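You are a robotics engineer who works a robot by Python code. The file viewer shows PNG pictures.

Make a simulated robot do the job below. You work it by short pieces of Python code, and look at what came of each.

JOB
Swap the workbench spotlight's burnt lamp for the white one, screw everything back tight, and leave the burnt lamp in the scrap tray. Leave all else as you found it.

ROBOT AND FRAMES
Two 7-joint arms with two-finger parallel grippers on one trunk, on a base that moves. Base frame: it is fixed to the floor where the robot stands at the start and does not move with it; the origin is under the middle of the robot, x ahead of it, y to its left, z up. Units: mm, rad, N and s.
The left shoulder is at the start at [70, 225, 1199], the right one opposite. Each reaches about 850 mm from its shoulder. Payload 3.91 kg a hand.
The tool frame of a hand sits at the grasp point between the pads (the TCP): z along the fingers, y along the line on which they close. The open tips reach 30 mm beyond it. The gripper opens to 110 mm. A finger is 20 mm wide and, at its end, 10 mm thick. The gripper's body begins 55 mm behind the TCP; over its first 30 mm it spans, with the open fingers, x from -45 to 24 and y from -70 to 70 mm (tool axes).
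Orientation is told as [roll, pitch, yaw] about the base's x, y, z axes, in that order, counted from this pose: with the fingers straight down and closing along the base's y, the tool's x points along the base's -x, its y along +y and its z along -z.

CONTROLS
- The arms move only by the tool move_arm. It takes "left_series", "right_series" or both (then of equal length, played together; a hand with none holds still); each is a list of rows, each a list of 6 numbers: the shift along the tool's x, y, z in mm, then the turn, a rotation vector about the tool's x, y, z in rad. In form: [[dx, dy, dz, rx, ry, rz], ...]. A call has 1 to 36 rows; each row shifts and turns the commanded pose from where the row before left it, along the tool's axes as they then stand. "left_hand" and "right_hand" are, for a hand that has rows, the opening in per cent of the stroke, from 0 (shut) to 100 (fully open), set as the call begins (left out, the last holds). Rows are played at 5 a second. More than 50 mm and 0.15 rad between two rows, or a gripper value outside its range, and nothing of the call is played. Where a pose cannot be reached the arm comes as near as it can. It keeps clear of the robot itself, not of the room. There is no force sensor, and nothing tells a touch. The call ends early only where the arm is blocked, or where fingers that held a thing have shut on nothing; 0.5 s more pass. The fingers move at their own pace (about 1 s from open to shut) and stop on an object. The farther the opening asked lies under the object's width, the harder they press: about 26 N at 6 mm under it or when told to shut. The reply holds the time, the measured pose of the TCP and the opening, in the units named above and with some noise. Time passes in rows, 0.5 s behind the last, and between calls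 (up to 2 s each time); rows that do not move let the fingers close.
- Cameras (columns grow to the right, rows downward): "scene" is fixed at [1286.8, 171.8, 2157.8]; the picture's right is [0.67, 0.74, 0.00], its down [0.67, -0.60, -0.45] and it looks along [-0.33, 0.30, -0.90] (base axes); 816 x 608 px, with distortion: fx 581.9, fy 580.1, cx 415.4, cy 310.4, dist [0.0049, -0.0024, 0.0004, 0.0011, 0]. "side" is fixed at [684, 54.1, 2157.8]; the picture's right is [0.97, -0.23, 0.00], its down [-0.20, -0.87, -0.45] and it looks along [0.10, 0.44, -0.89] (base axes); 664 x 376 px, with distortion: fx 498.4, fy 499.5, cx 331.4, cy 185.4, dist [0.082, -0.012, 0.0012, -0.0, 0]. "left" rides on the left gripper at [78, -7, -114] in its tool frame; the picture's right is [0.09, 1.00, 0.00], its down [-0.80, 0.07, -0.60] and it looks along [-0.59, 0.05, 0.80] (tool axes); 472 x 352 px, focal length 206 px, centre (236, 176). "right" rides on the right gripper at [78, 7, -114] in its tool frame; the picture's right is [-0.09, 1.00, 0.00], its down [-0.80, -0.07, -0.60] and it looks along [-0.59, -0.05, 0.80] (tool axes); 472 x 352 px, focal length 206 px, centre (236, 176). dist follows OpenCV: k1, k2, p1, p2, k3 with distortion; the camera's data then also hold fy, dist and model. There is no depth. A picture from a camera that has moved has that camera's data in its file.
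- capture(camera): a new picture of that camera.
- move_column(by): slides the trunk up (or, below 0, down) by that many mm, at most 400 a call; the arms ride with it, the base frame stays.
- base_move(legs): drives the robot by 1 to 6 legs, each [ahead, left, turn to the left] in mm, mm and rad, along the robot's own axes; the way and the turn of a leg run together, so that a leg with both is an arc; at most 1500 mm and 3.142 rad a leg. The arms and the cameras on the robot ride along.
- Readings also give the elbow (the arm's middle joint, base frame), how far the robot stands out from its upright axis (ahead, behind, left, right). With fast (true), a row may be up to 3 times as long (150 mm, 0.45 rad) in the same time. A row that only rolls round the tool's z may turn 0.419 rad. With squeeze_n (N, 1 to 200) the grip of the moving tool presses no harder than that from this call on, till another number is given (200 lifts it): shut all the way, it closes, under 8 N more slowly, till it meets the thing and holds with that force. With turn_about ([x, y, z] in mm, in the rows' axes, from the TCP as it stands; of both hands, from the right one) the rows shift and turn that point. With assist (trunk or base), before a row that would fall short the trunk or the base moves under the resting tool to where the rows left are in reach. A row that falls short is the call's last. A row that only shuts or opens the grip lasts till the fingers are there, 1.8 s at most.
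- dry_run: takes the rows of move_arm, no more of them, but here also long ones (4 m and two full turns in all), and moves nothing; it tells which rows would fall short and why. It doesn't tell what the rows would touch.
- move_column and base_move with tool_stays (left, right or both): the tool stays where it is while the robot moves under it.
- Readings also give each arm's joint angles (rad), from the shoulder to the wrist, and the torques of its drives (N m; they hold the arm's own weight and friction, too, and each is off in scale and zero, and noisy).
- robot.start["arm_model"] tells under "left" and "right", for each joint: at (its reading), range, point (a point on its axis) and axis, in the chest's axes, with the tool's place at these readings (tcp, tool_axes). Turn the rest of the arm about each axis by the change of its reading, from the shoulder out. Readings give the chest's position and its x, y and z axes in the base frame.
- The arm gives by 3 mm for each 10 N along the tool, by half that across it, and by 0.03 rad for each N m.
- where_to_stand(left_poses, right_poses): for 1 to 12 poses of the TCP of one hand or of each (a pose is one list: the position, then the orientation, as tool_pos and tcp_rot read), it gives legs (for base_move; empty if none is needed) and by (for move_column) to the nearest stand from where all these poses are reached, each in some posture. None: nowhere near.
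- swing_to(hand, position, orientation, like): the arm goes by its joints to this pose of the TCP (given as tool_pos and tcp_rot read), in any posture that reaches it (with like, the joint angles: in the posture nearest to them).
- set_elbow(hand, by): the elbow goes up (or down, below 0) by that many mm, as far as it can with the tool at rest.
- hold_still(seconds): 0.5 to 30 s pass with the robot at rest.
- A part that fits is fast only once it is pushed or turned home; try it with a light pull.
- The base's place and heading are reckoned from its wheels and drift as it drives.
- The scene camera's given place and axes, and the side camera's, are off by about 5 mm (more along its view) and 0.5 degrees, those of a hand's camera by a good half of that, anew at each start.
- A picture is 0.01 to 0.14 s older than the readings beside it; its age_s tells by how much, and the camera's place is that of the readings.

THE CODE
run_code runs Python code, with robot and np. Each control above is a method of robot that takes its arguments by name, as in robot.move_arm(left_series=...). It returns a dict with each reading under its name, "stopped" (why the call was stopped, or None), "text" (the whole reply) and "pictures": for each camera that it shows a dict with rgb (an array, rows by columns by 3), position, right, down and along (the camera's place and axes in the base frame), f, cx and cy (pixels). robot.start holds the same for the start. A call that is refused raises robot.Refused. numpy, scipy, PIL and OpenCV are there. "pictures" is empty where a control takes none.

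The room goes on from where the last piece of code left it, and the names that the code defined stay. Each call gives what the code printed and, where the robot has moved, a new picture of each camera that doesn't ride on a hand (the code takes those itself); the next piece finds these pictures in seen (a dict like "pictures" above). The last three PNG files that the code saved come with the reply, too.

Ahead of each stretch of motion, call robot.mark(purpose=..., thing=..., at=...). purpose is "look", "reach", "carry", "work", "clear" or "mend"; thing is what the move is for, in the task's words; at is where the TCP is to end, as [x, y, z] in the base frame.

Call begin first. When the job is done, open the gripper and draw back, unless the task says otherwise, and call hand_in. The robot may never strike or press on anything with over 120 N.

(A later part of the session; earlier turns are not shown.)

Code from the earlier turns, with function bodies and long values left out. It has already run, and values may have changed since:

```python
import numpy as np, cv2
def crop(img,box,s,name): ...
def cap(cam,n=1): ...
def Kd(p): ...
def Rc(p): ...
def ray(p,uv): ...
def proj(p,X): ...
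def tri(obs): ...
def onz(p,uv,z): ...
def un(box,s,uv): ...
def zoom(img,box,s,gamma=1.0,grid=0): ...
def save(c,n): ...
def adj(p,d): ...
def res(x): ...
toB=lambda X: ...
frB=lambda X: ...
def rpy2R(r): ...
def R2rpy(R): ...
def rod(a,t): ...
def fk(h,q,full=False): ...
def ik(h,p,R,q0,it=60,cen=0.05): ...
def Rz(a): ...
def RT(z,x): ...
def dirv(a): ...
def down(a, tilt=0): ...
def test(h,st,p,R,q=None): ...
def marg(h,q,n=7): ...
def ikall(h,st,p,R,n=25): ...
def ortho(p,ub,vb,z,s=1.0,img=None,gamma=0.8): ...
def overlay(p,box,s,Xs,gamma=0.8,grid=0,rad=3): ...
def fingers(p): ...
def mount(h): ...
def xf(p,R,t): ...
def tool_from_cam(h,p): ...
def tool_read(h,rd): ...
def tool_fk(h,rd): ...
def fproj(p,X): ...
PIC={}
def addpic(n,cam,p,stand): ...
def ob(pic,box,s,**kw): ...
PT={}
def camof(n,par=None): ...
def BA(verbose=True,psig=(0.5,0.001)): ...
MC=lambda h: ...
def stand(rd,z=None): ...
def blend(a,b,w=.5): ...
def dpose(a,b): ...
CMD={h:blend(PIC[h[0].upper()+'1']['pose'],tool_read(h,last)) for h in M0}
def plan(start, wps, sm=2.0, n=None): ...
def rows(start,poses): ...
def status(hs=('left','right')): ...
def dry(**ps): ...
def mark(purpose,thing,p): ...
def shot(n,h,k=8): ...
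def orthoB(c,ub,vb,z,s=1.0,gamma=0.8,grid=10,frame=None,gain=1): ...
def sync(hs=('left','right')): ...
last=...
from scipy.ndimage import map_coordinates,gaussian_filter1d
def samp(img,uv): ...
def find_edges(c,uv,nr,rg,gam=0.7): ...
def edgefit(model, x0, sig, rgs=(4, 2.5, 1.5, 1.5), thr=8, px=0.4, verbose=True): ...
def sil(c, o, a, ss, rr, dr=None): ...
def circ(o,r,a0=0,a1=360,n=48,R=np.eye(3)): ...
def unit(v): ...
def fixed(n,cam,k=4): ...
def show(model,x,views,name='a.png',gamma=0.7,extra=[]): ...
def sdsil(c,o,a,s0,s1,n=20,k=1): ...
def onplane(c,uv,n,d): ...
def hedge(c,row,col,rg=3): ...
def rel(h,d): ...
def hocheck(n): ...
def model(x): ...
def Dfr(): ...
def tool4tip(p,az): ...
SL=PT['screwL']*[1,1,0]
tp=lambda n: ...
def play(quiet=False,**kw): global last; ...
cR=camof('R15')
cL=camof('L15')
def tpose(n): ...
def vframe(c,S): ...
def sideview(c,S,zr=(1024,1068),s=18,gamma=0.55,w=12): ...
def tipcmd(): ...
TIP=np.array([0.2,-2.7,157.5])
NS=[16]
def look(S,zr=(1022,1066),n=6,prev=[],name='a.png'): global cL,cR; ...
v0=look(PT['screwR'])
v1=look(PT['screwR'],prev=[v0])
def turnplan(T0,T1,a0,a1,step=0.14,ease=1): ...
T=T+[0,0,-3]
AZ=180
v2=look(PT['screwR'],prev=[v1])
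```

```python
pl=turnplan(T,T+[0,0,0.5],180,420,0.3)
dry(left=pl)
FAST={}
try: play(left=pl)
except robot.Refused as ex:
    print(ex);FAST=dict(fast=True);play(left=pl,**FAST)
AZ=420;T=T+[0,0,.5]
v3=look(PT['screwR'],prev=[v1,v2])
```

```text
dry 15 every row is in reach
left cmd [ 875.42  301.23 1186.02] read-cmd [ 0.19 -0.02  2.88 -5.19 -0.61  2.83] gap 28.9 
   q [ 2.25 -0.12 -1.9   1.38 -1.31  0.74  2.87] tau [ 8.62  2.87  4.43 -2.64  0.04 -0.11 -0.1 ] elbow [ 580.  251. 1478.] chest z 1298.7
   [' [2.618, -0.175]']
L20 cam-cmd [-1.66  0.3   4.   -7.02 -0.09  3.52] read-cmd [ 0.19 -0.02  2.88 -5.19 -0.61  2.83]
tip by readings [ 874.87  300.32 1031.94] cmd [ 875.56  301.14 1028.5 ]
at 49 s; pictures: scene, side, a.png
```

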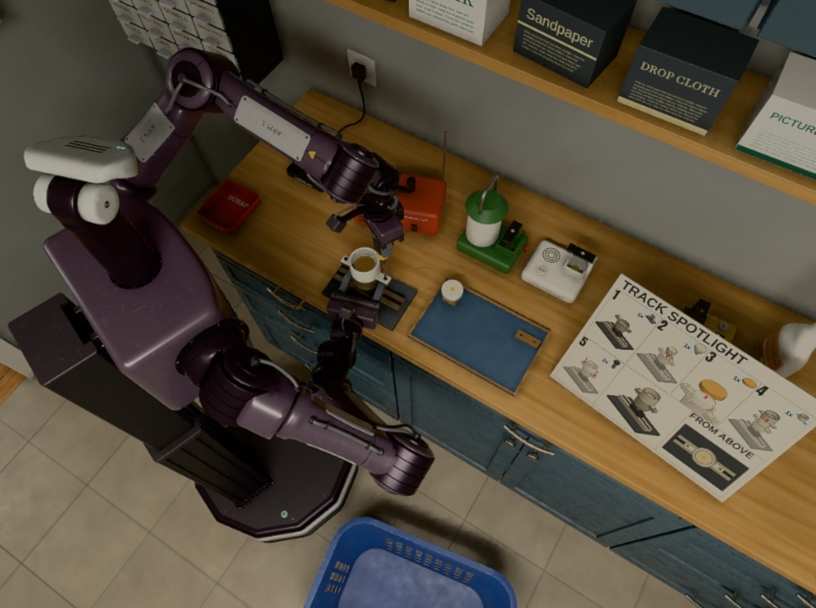

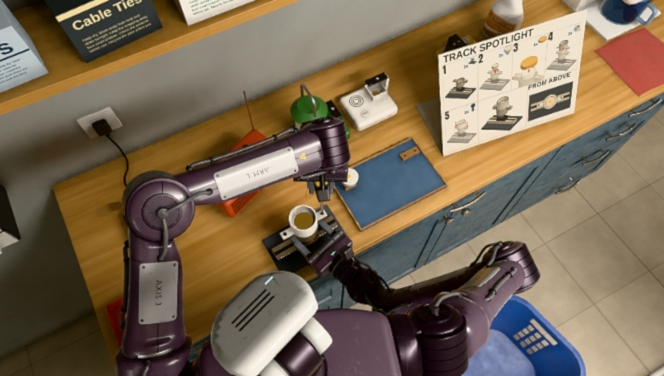

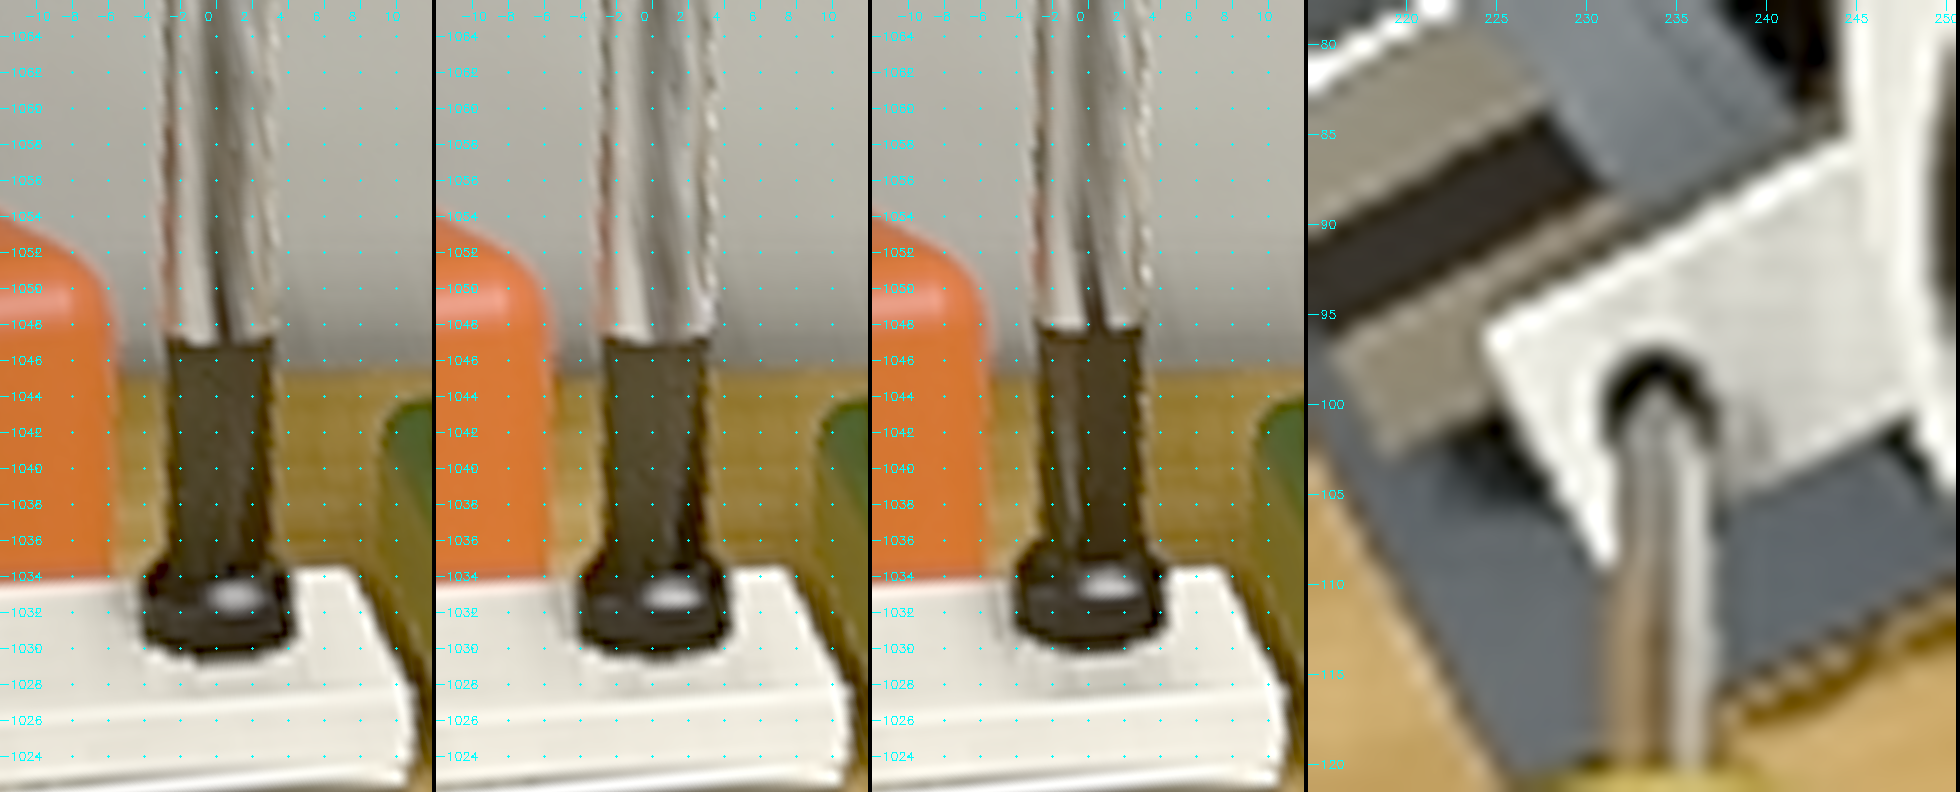

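```python
def meas(c,S):
    # junction height, bit centre, head highlight height in the side view
    s=20;zr=(1026,1072);im=orthoB(c,(-8,8),zr,0,s,1.0,0,vframe(c,S)).astype(float).mean(2)
    zs=np.arange(zr[1],zr[0],-1/s);xs=np.arange(-8,8,1/s)
    col=im[:,(xs>-2)&(xs<2.4)].mean(1);g=gaussian_filter1d(col,6,order=1);m=zs>1043;i=np.argmin(np.where(m,g,0));zj=zs[i]
    row=im[(zs<zj-.8)&(zs>zj-2.5)].mean(0);g=gaussian_filter1d(row,5,order=1);m=np.abs(xs)<5
    xl=xs[np.argmin(g*m)];xr=xs[np.argmax(g*m)]
    col=gaussian_filter1d(im[:,(xs>-.8)&(xs<1.8)].mean(1),3);g=gaussian_filter1d(col,5,order=1)
    h=col-gaussian_filter1d(col,25);h[(zs<1032.2)|(zs>1044)]=-99
    print('junction z %.2f  bit centre %.2f width %.1f  highlight z %.2f'%(zj,(xl+xr)/2,xr-xl,zs[h.argmax()]))
    return zj,(xl+xr)/2,zs[h.argmax()]
for k in('17','18','19','20'): meas(PIC['R'+k]['c'],PT['screwR'])
Tu=T+[-.2,-.1,9]
pl=[tool4tip(T+[0,0,4.5],AZ),tool4tip(Tu,AZ),tool4tip(Tu,AZ)]+turnplan(Tu,Tu,420,60,0.4)
d=dry(left=pl)
if 'every row' in d['text']:
    play(left=pl);AZ=60
    v4=look(PT['screwR'],prev=[v3]);meas(cR,PT['screwR'])
```

```text
junction z 1051.15  bit centre 0.52 width 5.8  highlight z 1032.90
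junction z 1047.05  bit centre 0.17 width 5.8  highlight z 1032.90
junction z 1047.15  bit centre 0.15 width 5.8  highlight z 1032.85
junction z 1047.80  bit centre 0.07 width 5.8  highlight z 1033.40
dry 20 every row is in reach
left cmd [ 875.22  301.13 1195.02] read-cmd [-0.31  0.92 -1.02 -0.33  5.82  1.82] gap 28.9 
   q [ 2.62 -0.24 -2.33  1.54 -0.47  1.03 -2.92] tau [ 9.14  6.12  2.47 -5.31  0.03  0.05  0.  ] elbow [ 582.  168. 1543.] chest z 1298.6
   [' [0.0, -6.283]']
L21 cam-cmd [-1.69  1.49 -1.29 -1.83  5.08  2.18] read-cmd [-0.31  0.92 -1.02 -0.33  5.82  1.82]
tip by readings [ 873.5   302.08 1036.34] cmd [ 875.36  301.04 1037.5 ]
junction z 1052.65  bit centre -1.45 width 5.9  highlight z 1033.35
at 54 s; pictures: scene, side, a.png
```

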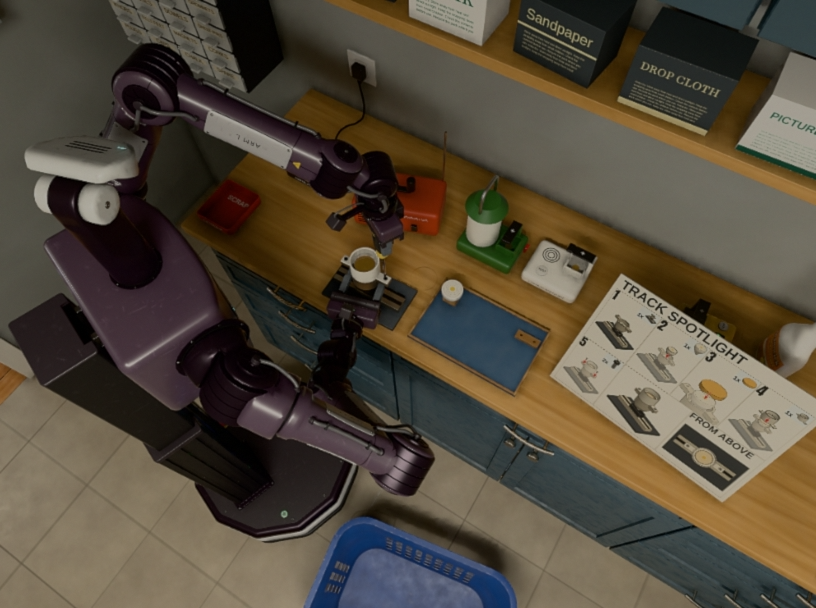

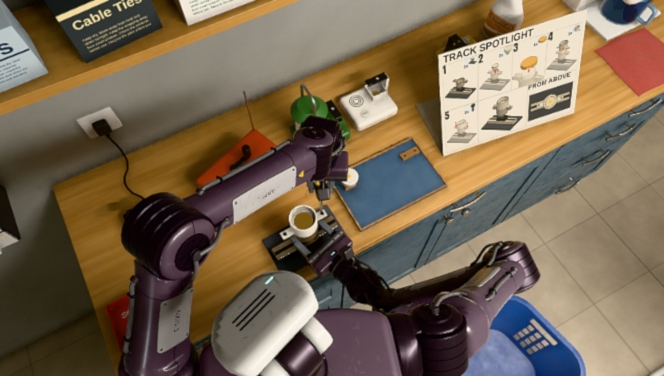

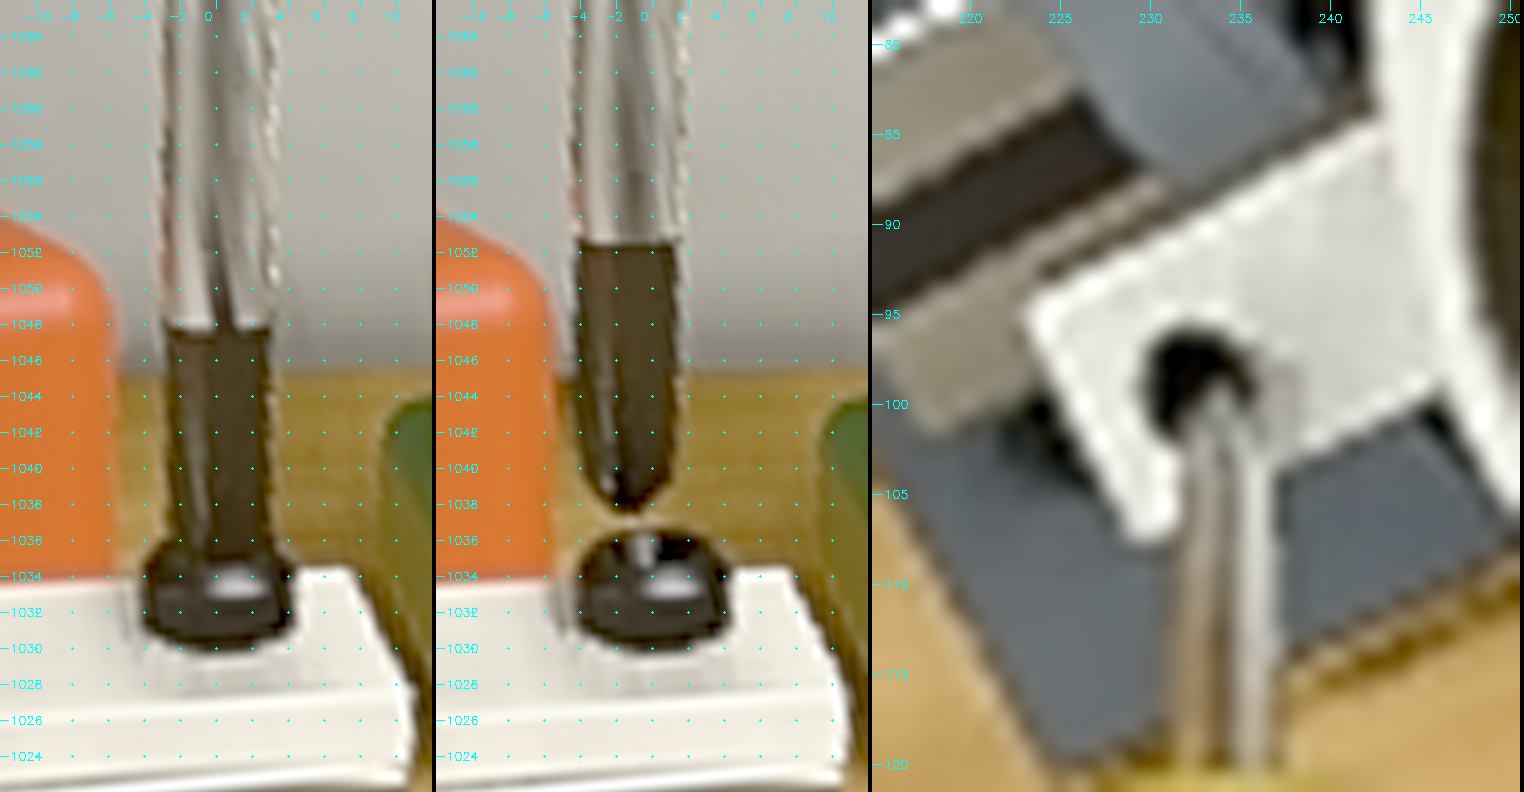

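```python
MLc=MC('left')
def loff(img,S,ztip,zhead,az,verbose=False):
    p,R=tool4tip(S*[1,1,0]+[0,0,ztip],az);c=dict(xf(MLc,R,p),avg=img)
    # coarse: darkest ring
    best=None
    g=img.mean(2)
    for du in np.arange(-4,4.1,.5):
        for dv in np.arange(-4,4.1,.5):
            o=[S[0]+du,S[1]+dv,zhead]
            a,b=[fproj(c,circ(o,r,az+70,az+290,16)) for r in(2.9,5.6)]
            sc=map_coordinates(g,b.T[::-1],order=1).mean()-map_coordinates(g,a.T[::-1],order=1).mean()
            if best is None or sc>best[0]: best=(sc,du,dv)
    x=edgefit(lambda x:[(c,circ([S[0]+x[0],S[1]+x[1],zhead],x[2],az+65,az+295,24))],[best[1],best[2],4.1],[3,3,.1],rgs=(1.5,1.2),verbose=False)
    d=np.array([x[0],x[1],0]);return d,R.T@d
for k,zj,zh,az in [('17',1051.15,1032.9,85),('18',1047.05,1032.9,85),('19',1047.15,1032.9,180),('20',1047.8,1033.4,60),('21',1052.65,1033.4,60)]:
    print(k,*loff(PIC['L'+k]['p']['avg'],PT['screwR'],zj-15.3,zh,az))
```

```text
17 [-0.01 -0.35  0.  ] [ 0.35 -0.02 -0.  ]
18 [0.3  0.24 0.  ] [-0.26 -0.27 -0.  ]
19 [-0.34 -0.    0.  ] [-0.34  0.    0.  ]
20 [-0.09  0.98  0.  ] [-0.81  0.57  0.01]
21 [1.27 0.08 0.  ] [-0.71 -1.06 -0.02]
at 54 s; pictures: none, as the robot has not moved
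```

```python
TIP=TIP+[-0.7,0.5,0];T=tipcmd();print(T)
T1=T+[1.45,-0.8,-1.0];T2=T1+[0,0,-7.5]
play(left=[tool4tip(T1,AZ),tool4tip((T1+T2)/2,AZ),tool4tip(T2,AZ)]);T=T2
v5=look(PT['screwR'],prev=[v4]);zj,xc,zh=meas(cR,PT['screwR']);print(loff(cL['avg'],PT['screwR'],zj-15.3,zh,AZ))
```

```text
[ 875.27  301.9  1037.51]
left cmd [ 876.59  301.14 1186.52] read-cmd [-0.46 -0.6   2.48  0.18  4.36  4.81] gap 28.9 
   q [ 2.61 -0.25 -2.33  1.54 -0.47  1.02 -2.91] tau [ 6.87  4.63  2.28 -3.84  0.4  -0.1  -0.08] elbow [ 584.  170. 1540.] chest z 1299.6
   [' [0.0, -6.283]']
L22 cam-cmd [-0.92 -0.27  3.39 -1.71  4.42  5.23] read-cmd [-0.46 -0.6   2.48  0.18  4.36  4.81]
tip by readings [ 875.34  300.54 1031.94] cmd [ 876.72  301.1  1029.01]
junction z 1047.80  bit centre 0.02 width 5.7  highlight z 1033.40
(array([-0.24,  0.38,  0.  ]), array([-0.21,  0.4 ,  0.  ]))
at 55 s; pictures: scene, side, a.png
```

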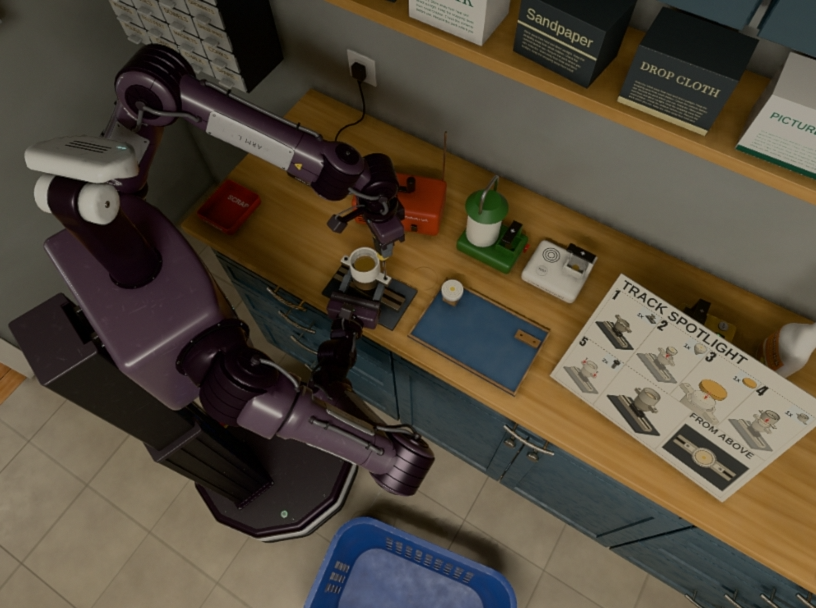

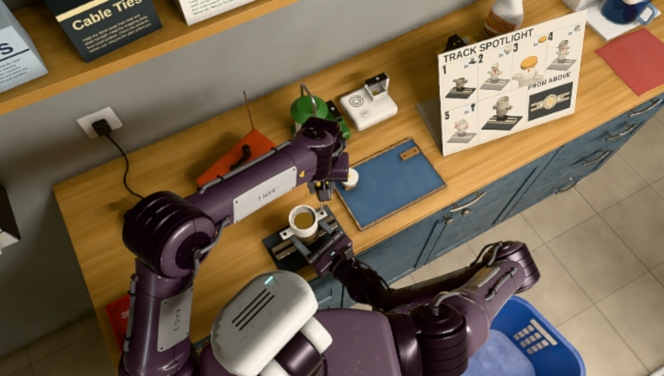

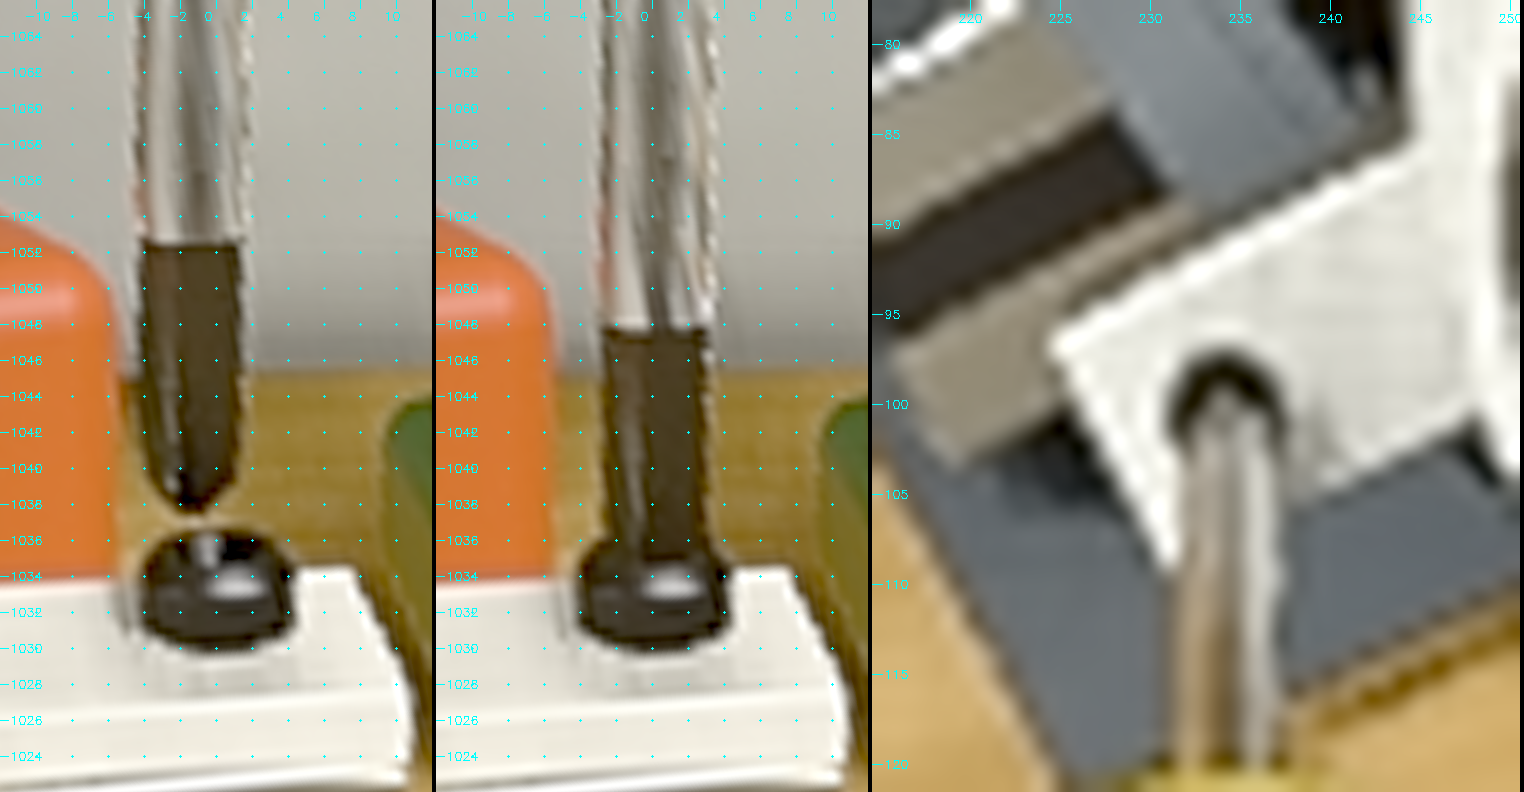

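```python
NOM={'screwR':np.array([875.5,301.5,0])};HOV={'screwR':np.array([876.6,301.1,0])}
Z=np.array([0,0,1.]);XY=np.array([1,1,0.]);VS=[]
def obs(k,n=4):
    global cL,cR
    cR=dict(cR,avg=cap('right',n)['avg']);cR.pop('g',None);L=cap('left',n)['avg']
    zj,xc,zh=meas(cR,PT[k]);d,dt=loff(L,PT[k],zj-15.3,zh,AZ)
    print('   left cam offset',d[:2],'tool',dt[:2],'read-cmd',dpose(CMD['left'],tool_read('left',last)),'tau',np.array(last['left_joint torques']),'gap',last['left_finger_gap'])
    VS.append(np.vstack([sideview(cR,PT[k],(1024,1066),14,w=10),zoom(L,(220,86,248,114),10,0.7)]));OL.append((cR,L))
    return zj,xc,zh,d,dt
OL=[]
def strip(n=6): save(np.hstack(VS[-n:]),'a.png')
def stroke(k,a1,dz,pre=[],step=.36):
    global T,AZ
    T1=NOM[k]+Z*(T[2]+dz);n=int(np.ceil(abs(np.radians(a1-AZ))/step))+1;w=np.ones(n);w[0]=w[-1]=.5;s=np.cumsum(w)/w.sum()
    pl=pre+[tool4tip(T+(T1-T)*[min(1,3*u),min(1,3*u),u],AZ+(a1-AZ)*u) for u in s]
    play(left=pl,quiet=True);T=T1;AZ=a1;print('turned');return obs(k)
def windback(k,a1,lift=9):
    global T,AZ
    Tu=T+Z*lift;T1=HOV[k]+Z*Tu[2]
    play(left=[tool4tip(T+Z*lift/2,AZ),tool4tip(Tu,AZ),tool4tip(Tu,AZ)]+turnplan(Tu,T1,AZ,a1,0.4),quiet=True);T=T1;AZ=a1;print('wound back');return obs(k)
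m=stroke('screwR',420,.7);m2=windback('screwR',60);strip()
```

```text
turned
junction z 1048.55  bit centre -0.03 width 5.7  highlight z 1034.15
   left cam offset [-0.34  0.44] tool [-0.21  0.51] read-cmd [ 1.17 -0.7   1.78 -7.77 -1.45  1.85] tau [ 8.04  3.17  4.86 -2.36 -0.07 -0.34 -0.03] gap 28.9
wound back
junction z 1052.75  bit centre -1.13 width 5.8  highlight z 1034.15
   left cam offset [0.72 0.19] tool [-0.52 -0.53] read-cmd [-0.85 -1.28 -1.92  3.8   4.58 -4.19] tau [ 8.94  6.35  2.3  -5.36  0.01 -0.18 -0.03] gap 28.9
at 63 s; pictures: scene, side, a.png
```

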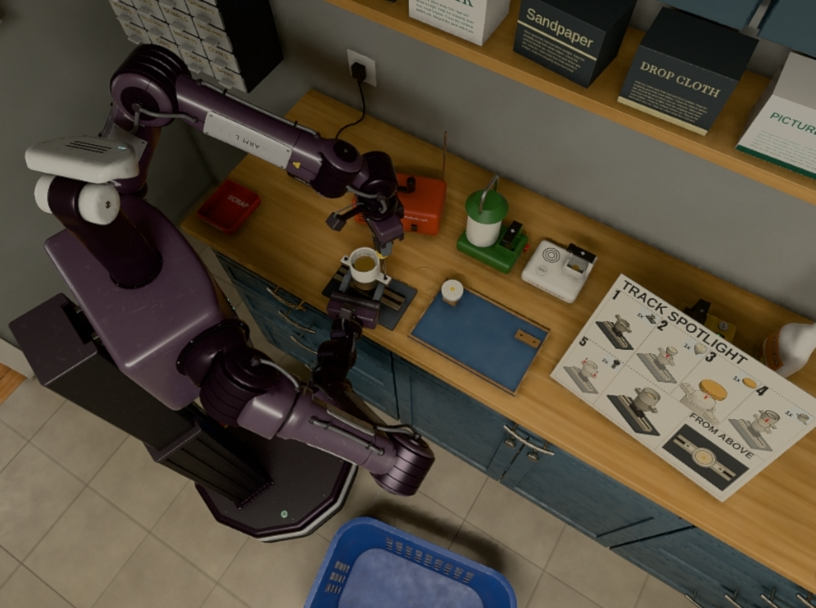

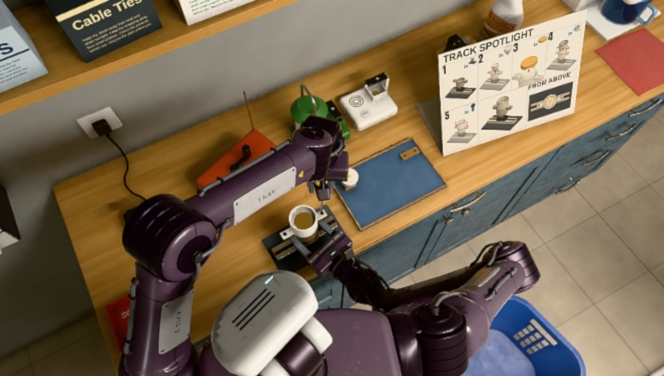

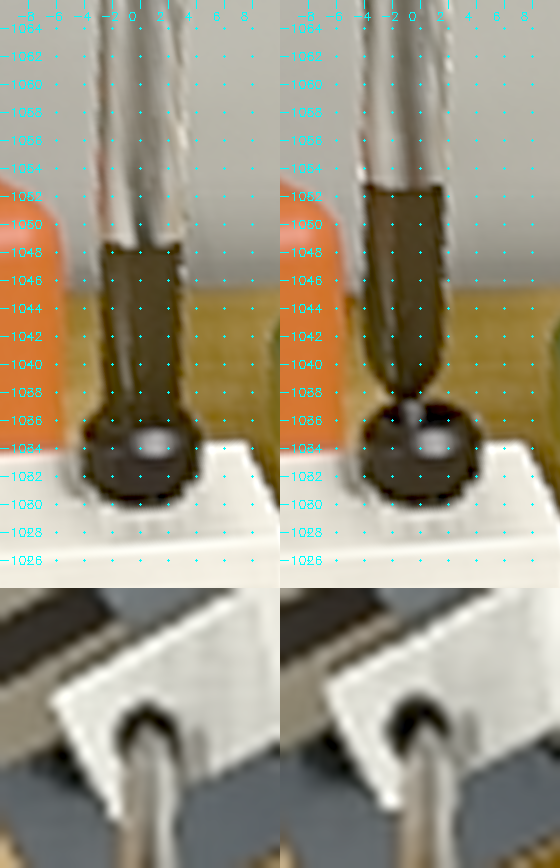

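```python
def press(k,ms,mh,depth=9,upd=True):
    global T
    e=vframe(cR,PT[k])[1][:,0];d=mh[3]-(tool4tip(T,AZ)[1]@ms[4])*XY
    d=d+e*0.7*((ms[1]-mh[1])-d@e);print('correction',d[:2])
    assert np.linalg.norm(d)<3
    T1=T+d-Z*.7;T2=T+d-Z*depth;T=T2
    if upd: HOV[k]=HOV[k]+0.7*d
    return [tool4tip(T1,AZ),tool4tip((T1+T2)/2,AZ),tool4tip(T2,AZ)]
def unscrew(k,n):
    global m,m2
    for i in range(n):
        z0=m[0];m=stroke(k,420,.7,press(k,m,m2,9.3))
        if not .45<m[0]-z0<1.0 or abs(m[1])>.6: print('changed',m[0]-z0);break
        m2=windback(k,60,9.3)
        if abs(m2[2]-m[2])>.3: print('screw moved');break
    strip()
unscrew('screwR',2)
```

```text
correction [ 1.07 -0.25]
turned
junction z 1049.30  bit centre -0.00 width 5.9  highlight z 1035.10
   left cam offset [-0.43  0.57] tool [-0.28  0.65] read-cmd [-0.68 -0.26  2.88 -3.21 -7.54  1.84] tau [ 7.67  3.06  4.68 -2.05  0.05 -0.18 -0.02] gap 28.9
wound back
junction z 1052.55  bit centre 0.12 width 5.8  highlight z 1035.05
   left cam offset [-0.48  1.57] tool [-1.12  1.21] read-cmd [-0.52 -2.05 -3.12 -2.91  4.99 -1.19] tau [ 9.57  6.07  2.5  -5.15  0.11  0.05 -0.01] gap 28.9
correction [-0.04  1.  ]
turned
junction z 1050.20  bit centre 0.15 width 5.8  highlight z 1035.60
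   left cam offset [-0.67  1.09] tool [-0.61  1.13] read-cmd [ 0.17 -1.24  3.38 -3.68 -0.33 -3.17] tau [ 6.72  3.21  3.44 -1.86  0.11 -0.24 -0.02] gap 28.9
wound back
junction z 1053.25  bit centre 1.07 width 5.7  highlight z 1035.70
   left cam offset [-1.39  0.84] tool [-0.03  1.62] read-cmd [ 0.26 -1.62 -2.52  1.65 -1.11 -5.18] tau [ 9.53  6.63  2.84 -5.15  0.22 -0.19 -0.04] gap 28.9
at 82 s; pictures: scene, side, a.png
```

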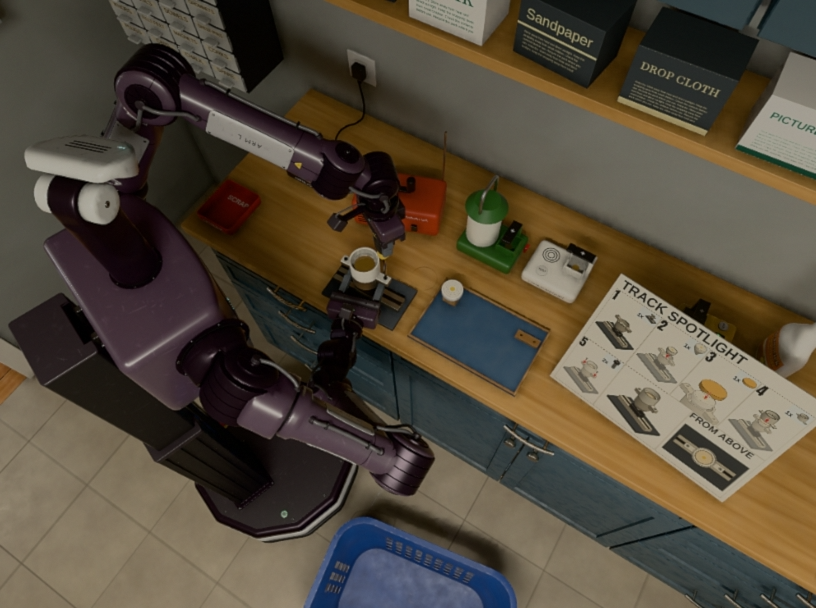

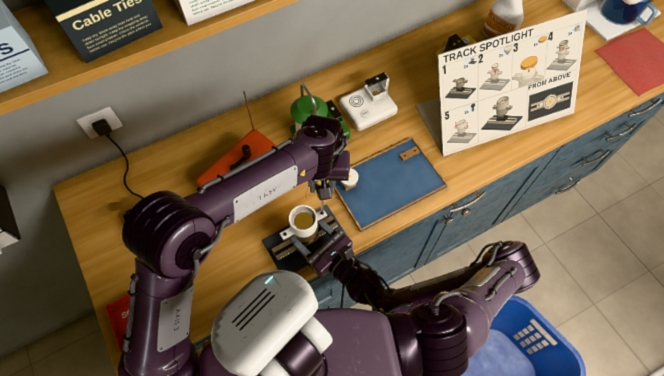

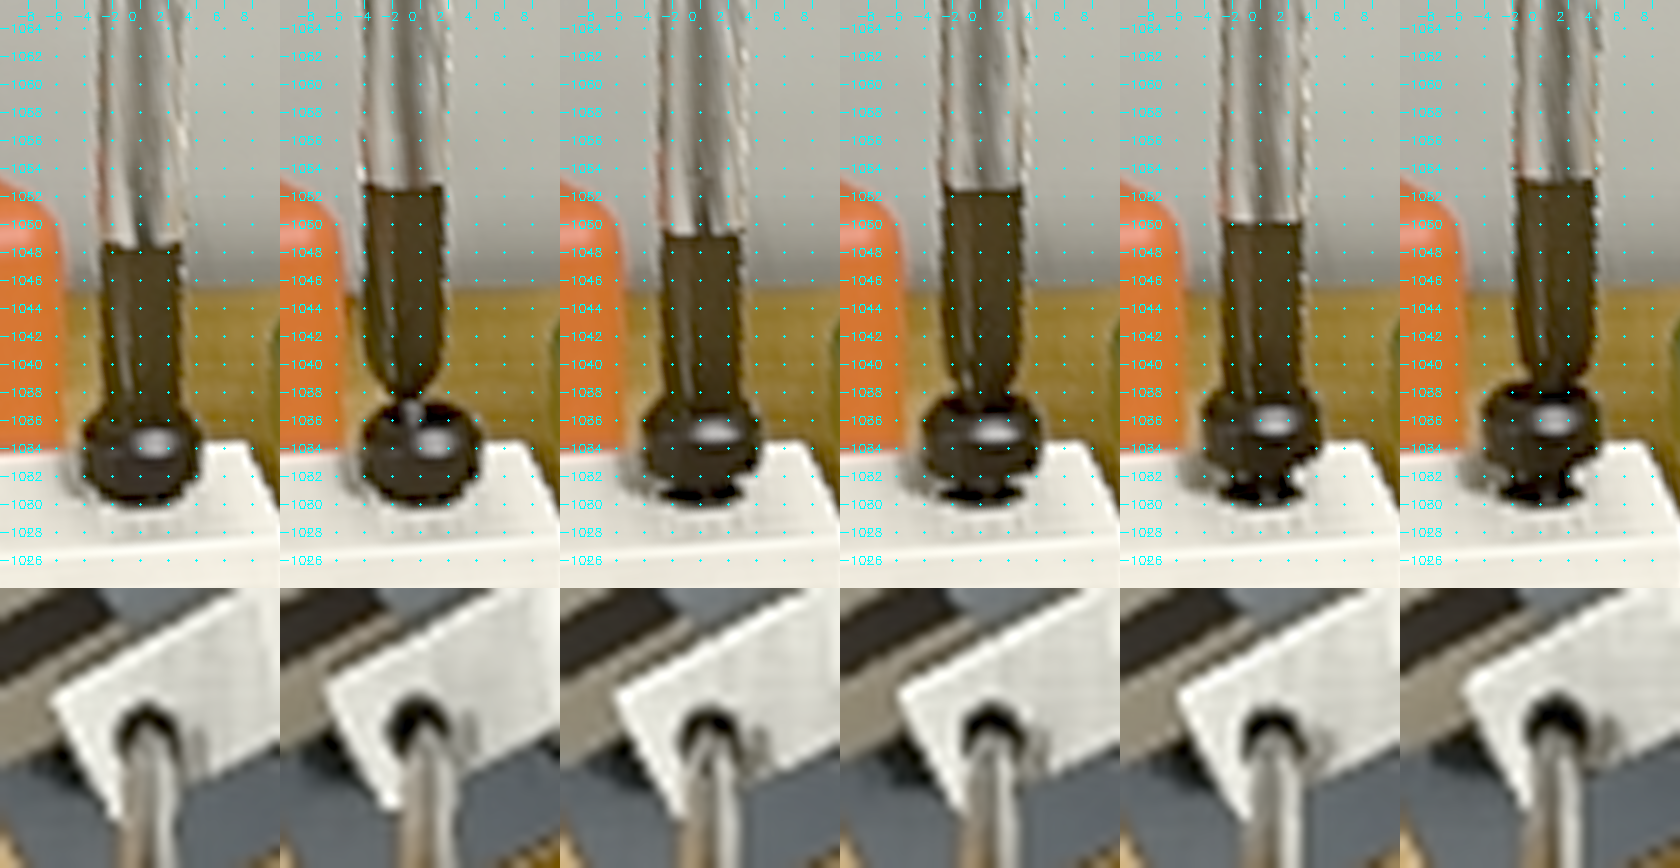

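```python
def retip(dt):
    global TIP,T
    TIP=TIP+dt*XY;T=tipcmd()
def unscrew(k,n,pre=4.0):
    global m,m2
    for i in range(n):
        z0=m[0];m=stroke(k,420,.9,press(k,m,m2,m2[0]-m[0]+pre))
        if not .45<m[0]-z0<1.05 or abs(m[1])>.6: print('changed',m[0]-z0);break
        m2=windback(k,60,9.3)
        if abs(m2[2]-m[2])>.3: print('screw moved');break
    strip()
unscrew('screwR',2)
```

```text
correction [-0.88 -0.24]
turned
junction z 1051.05  bit centre 0.10 width 5.9  highlight z 1036.65
   left cam offset [-0.73  1.18] tool [-0.65  1.22] read-cmd [ 0.74 -0.37  1.43 -2.95 -3.07 -0.16] tau [ 8.07  3.71  4.59 -2.5  -0.08 -0.34 -0.05] gap 28.9
wound back
junction z 1055.95  bit centre -0.38 width 5.8  highlight z 1036.65
   left cam offset [-0.14  0.95] tool [-0.75  0.6 ] read-cmd [-0.24 -1.33 -3.17  0.7   5.22 -3.2 ] tau [ 9.52  6.16  2.22 -5.13  0.08  0.02 -0.01] gap 28.9
correction [ 0.5  -0.22]
turned
junction z 1051.10  bit centre -0.03 width 5.8  highlight z 1036.60
   left cam offset [-0.86  1.52] tool [-0.88  1.51] read-cmd [ 2.05 -1.59  1.23 -3.55  1.88  4.82] tau [ 9.2   3.61  5.81 -3.26  0.2   0.13 -0.06] gap 28.9
changed 0.049999999999954525
at 96 s; pictures: scene, side, a.png
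```

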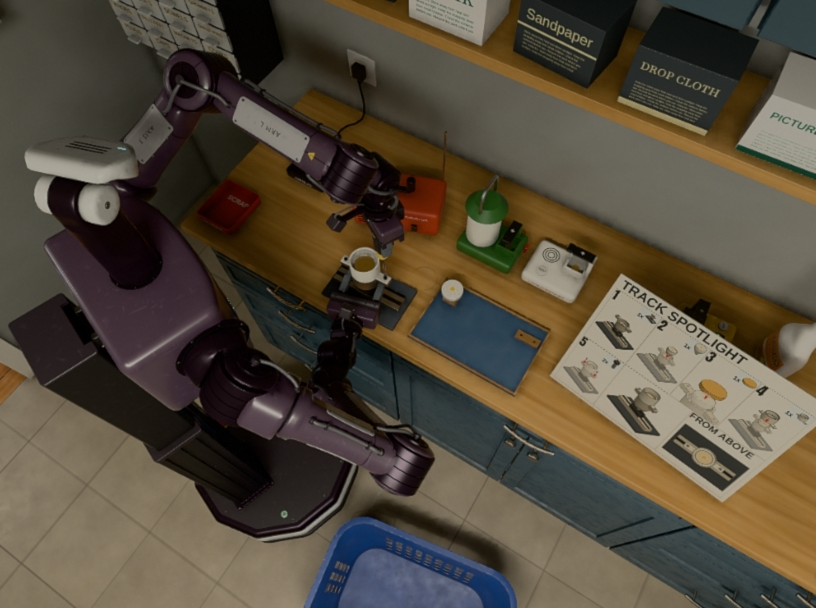

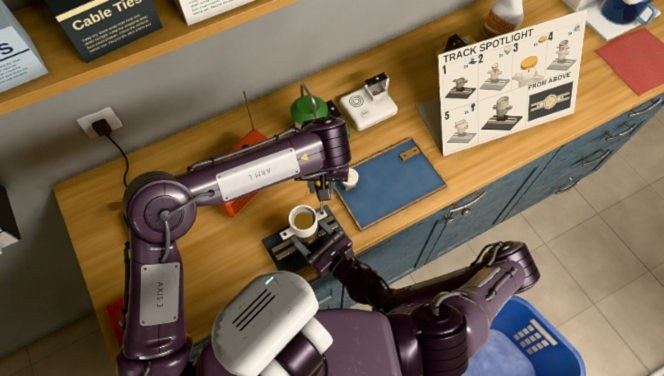

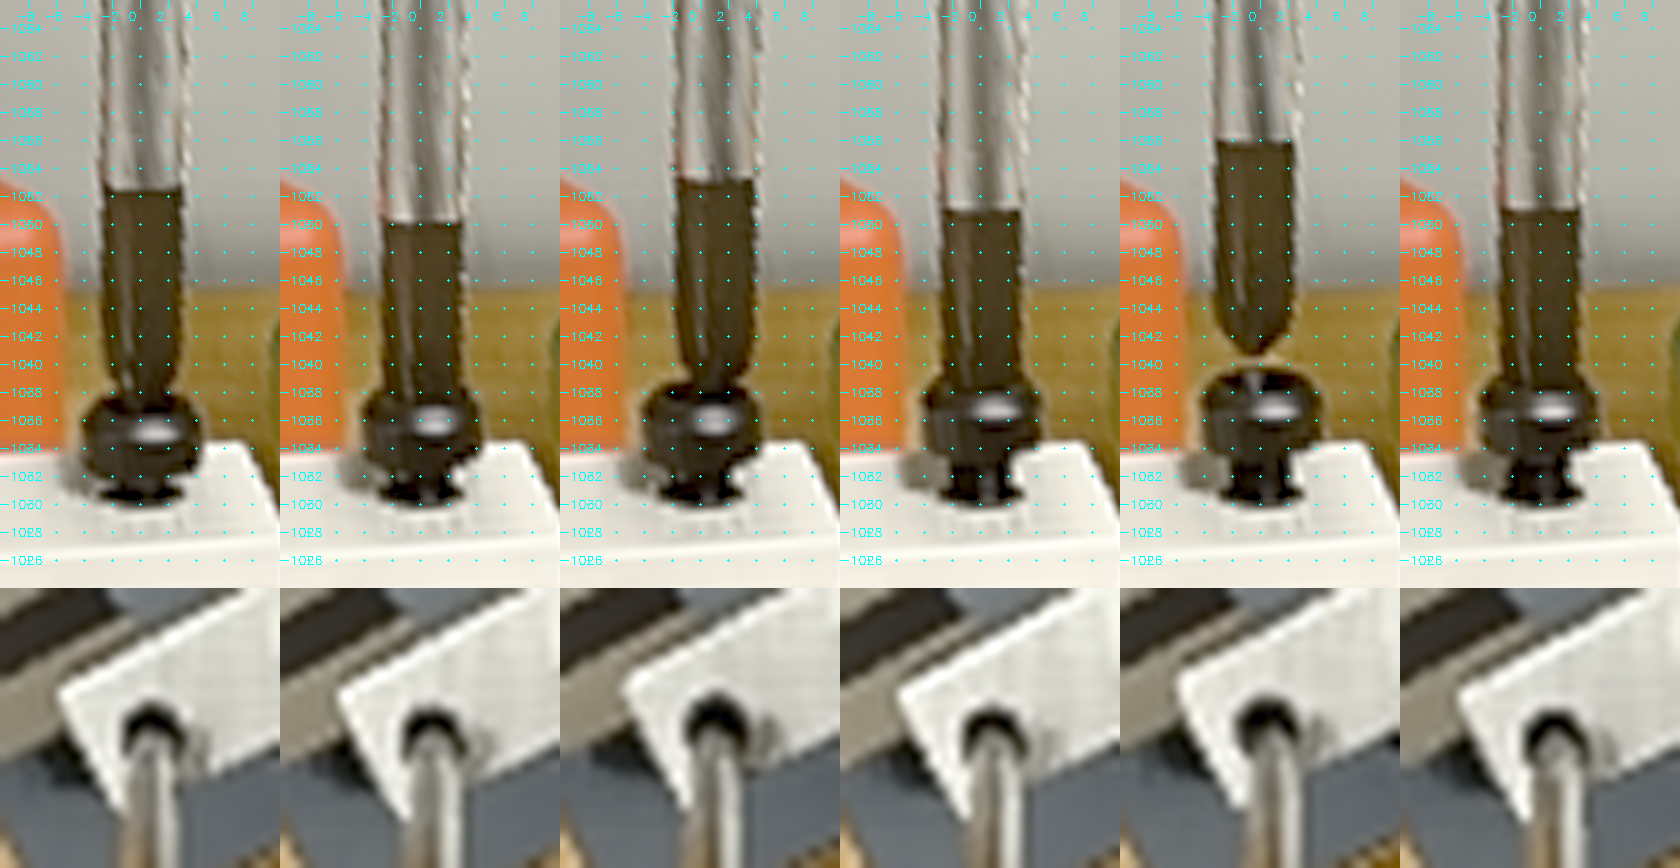

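```python
retip(m[4]);print(TIP,T)
mark('clear','right screw',tool4tip(T+Z*12,AZ)[0])
T=T+Z*12
play(left=plan(CMD['left'],[tool4tip(T,AZ)+(4,)],sm=1))
m2=obs('screwR');strip(3)
```

```text
[ -1.38  -0.69 157.5 ] [ 874.64  303.02 1035.27]
left cmd [ 874.56  302.97 1204.78] read-cmd [ 0.21 -2.12 -2.78 -3.56  5.35  0.79] gap 28.9 
   q [ 2.29 -0.12 -1.91  1.37 -1.31  0.79  2.85] tau [10.51  4.78  7.05 -3.75  0.19 -0.07 -0.06] elbow [ 576.  245. 1486.] chest z 1297.9
   [' [3.142, -0.175]']
junction z 1060.70  bit centre -0.75 width 6.0  highlight z 1036.60
   left cam offset [0.53 1.56] tool [-1.62  0.32] read-cmd [ 0.21 -2.12 -2.78 -3.56  5.35  0.79] tau [10.51  4.78  7.05 -3.75  0.19 -0.07 -0.06] gap 28.9
at 97 s; pictures: scene, side, a.png
```

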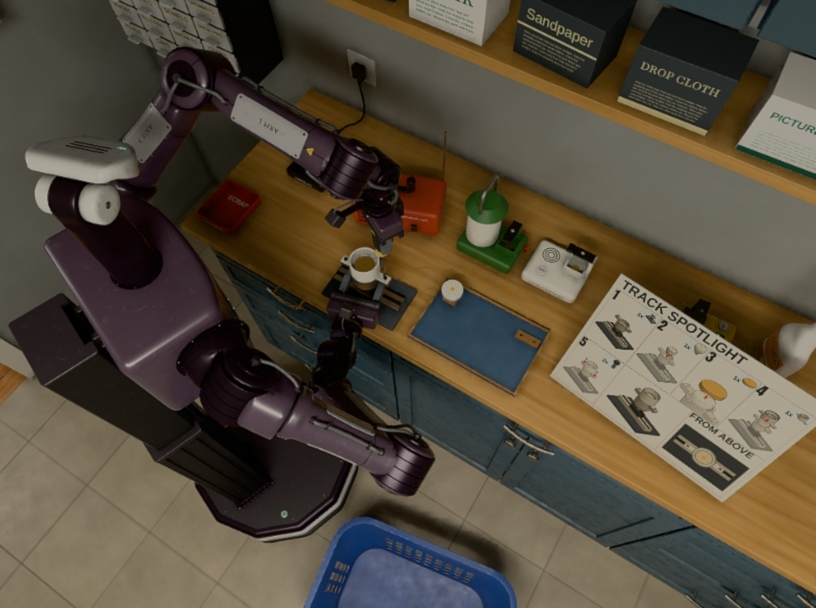

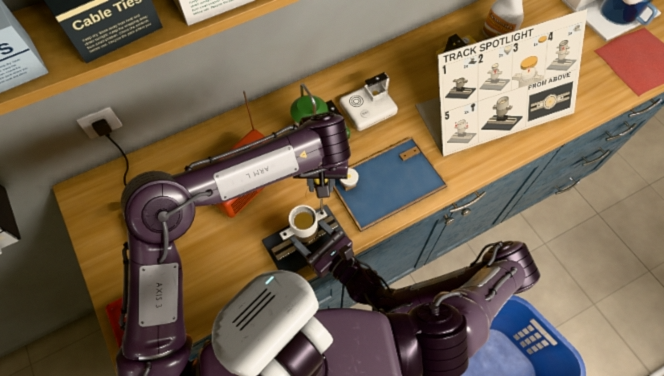

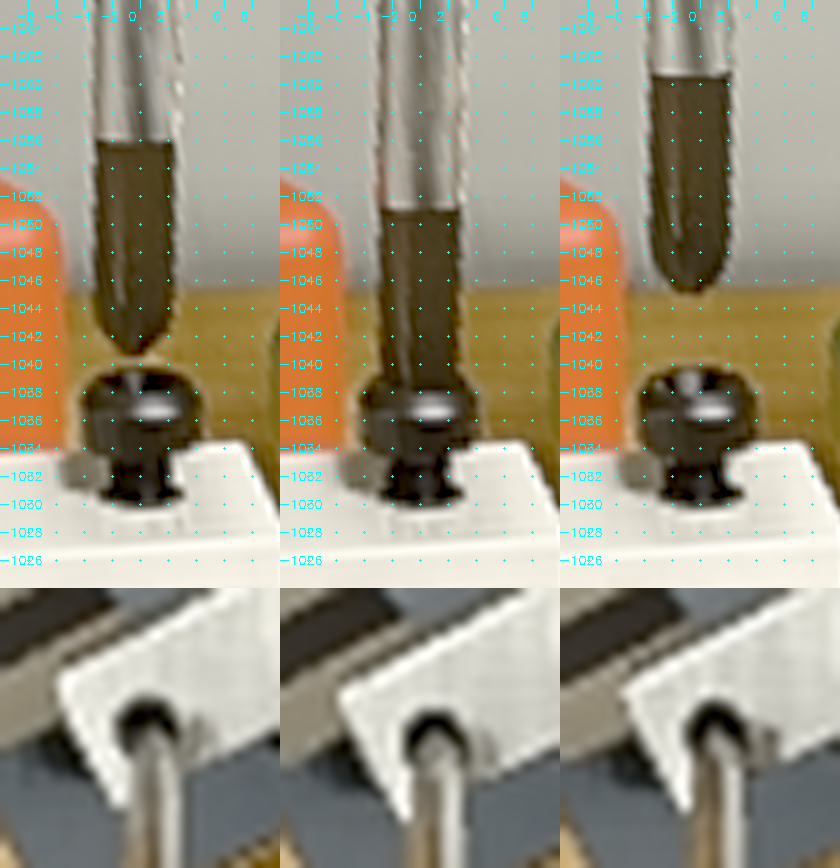

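```python
for i in(-5,-4,-3,-2,-1):
    c=OL[i][0];im=orthoB(c,(-8,8),(1032,1038),0,20,1.0,0,vframe(c,PT['screwR'])).astype(float).mean(2);xs=np.arange(-8,8,.05);o=[]
    for r0,r1 in((25,50),(105,118)):
        g=gaussian_filter1d(im[r0:r1].mean(0),5,order=1)*(np.abs(xs)<5);o+=[xs[g.argmin()],xs[g.argmax()]]
    print(np.array(o))
NOM['screwL']=SL+[0.3,1.2,0];HOV['screwL']=SL+[1.0,1.0,0]
def movetip(wps,a1,step=.4):
    # tip path with the wrist rolling evenly along it
    global T,AZ
    n=max(len(plan((T,np.eye(3)),[(w[0],None,w[1]) for w in wps])),int(np.ceil(abs(np.radians(a1-AZ))/step))+2)
    ps=plan((T,np.eye(3)),[(w[0],None,w[1]) for w in wps],n=n);w=np.ones(n);w[0]=w[-1]=.3;s=np.cumsum(w)/w.sum()
    pl=[tool4tip(p[0],AZ+(a1-AZ)*u) for p,u in zip(ps,s)]
    return pl
T1=HOV['screwL']+Z*1041
pl=movetip([(T*XY+Z*1090,15),(T1*XY+Z*1090,25),(T1,12)],60)
print(np.array([p+R@TIP for p,R in pl]).round());d=dry(left=pl)
mark('reach','left screw',pl[-1][0])
try: play(left=pl)
except robot.Refused as ex:
    print(ex);play(left=pl,fast=True)
T=T1;AZ=60
m2=obs('screwL');strip(2)
```

```text
[-4.3  -0.05 -2.45  2.35]
[-4.2  4.2 -2.3  2.3]
[-4.25 -0.05 -2.25  2.35]
[-4.4  -0.2  -2.4   2.25]
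[-4.55 -0.35 -2.75  1.95]
[[ 875.  303. 1050.]
 [ 875.  303. 1056.]
 [ 875.  303. 1065.]
 [ 875.  303. 1076.]
 [ 870.  303. 1084.]
 [ 860.  302. 1089.]
 [ 844.  302. 1090.]
 [ 826.  301. 1090.]
 [ 808.  300. 1090.]
 [ 791.  300. 1090.]
 [ 779.  299. 1087.]
 [ 773.  299. 1081.]
 [ 772.  299. 1072.]
 [ 772.  299. 1064.]
 [ 772.  299. 1055.]
 [ 772.  299. 1048.]
 [ 772.  299. 1043.]
 [ 772.  299. 1041.]]
dry 18 every row is in reach
row 2 steps farther than a row can; nothing moved
left cmd [ 772.11  298.74 1198.51] read-cmd [ 0.64 -2.51 -2.11  0.77  2.85  0.8 ] gap 28.9 
   q [ 2.73  0.04 -2.33  1.91 -0.55  0.91 -3.01] tau [ 7.9   4.09  3.55 -4.97  0.04  0.01  0.  ] elbow [ 495.  175. 1572.] chest z 1299.2
   [' [0.175, -6.283]']
junction z 1054.65  bit centre -0.78 width 4.1  highlight z 1032.75
   left cam offset [-0.56  1.07] tool [-0.64  1.02] read-cmd [ 0.64 -2.51 -2.11  0.77  2.85  0.8 ] tau [ 7.9   4.09  3.55 -4.97  0.04  0.01  0.  ] gap 28.9
at 101 s; pictures: scene, side, a.png
```

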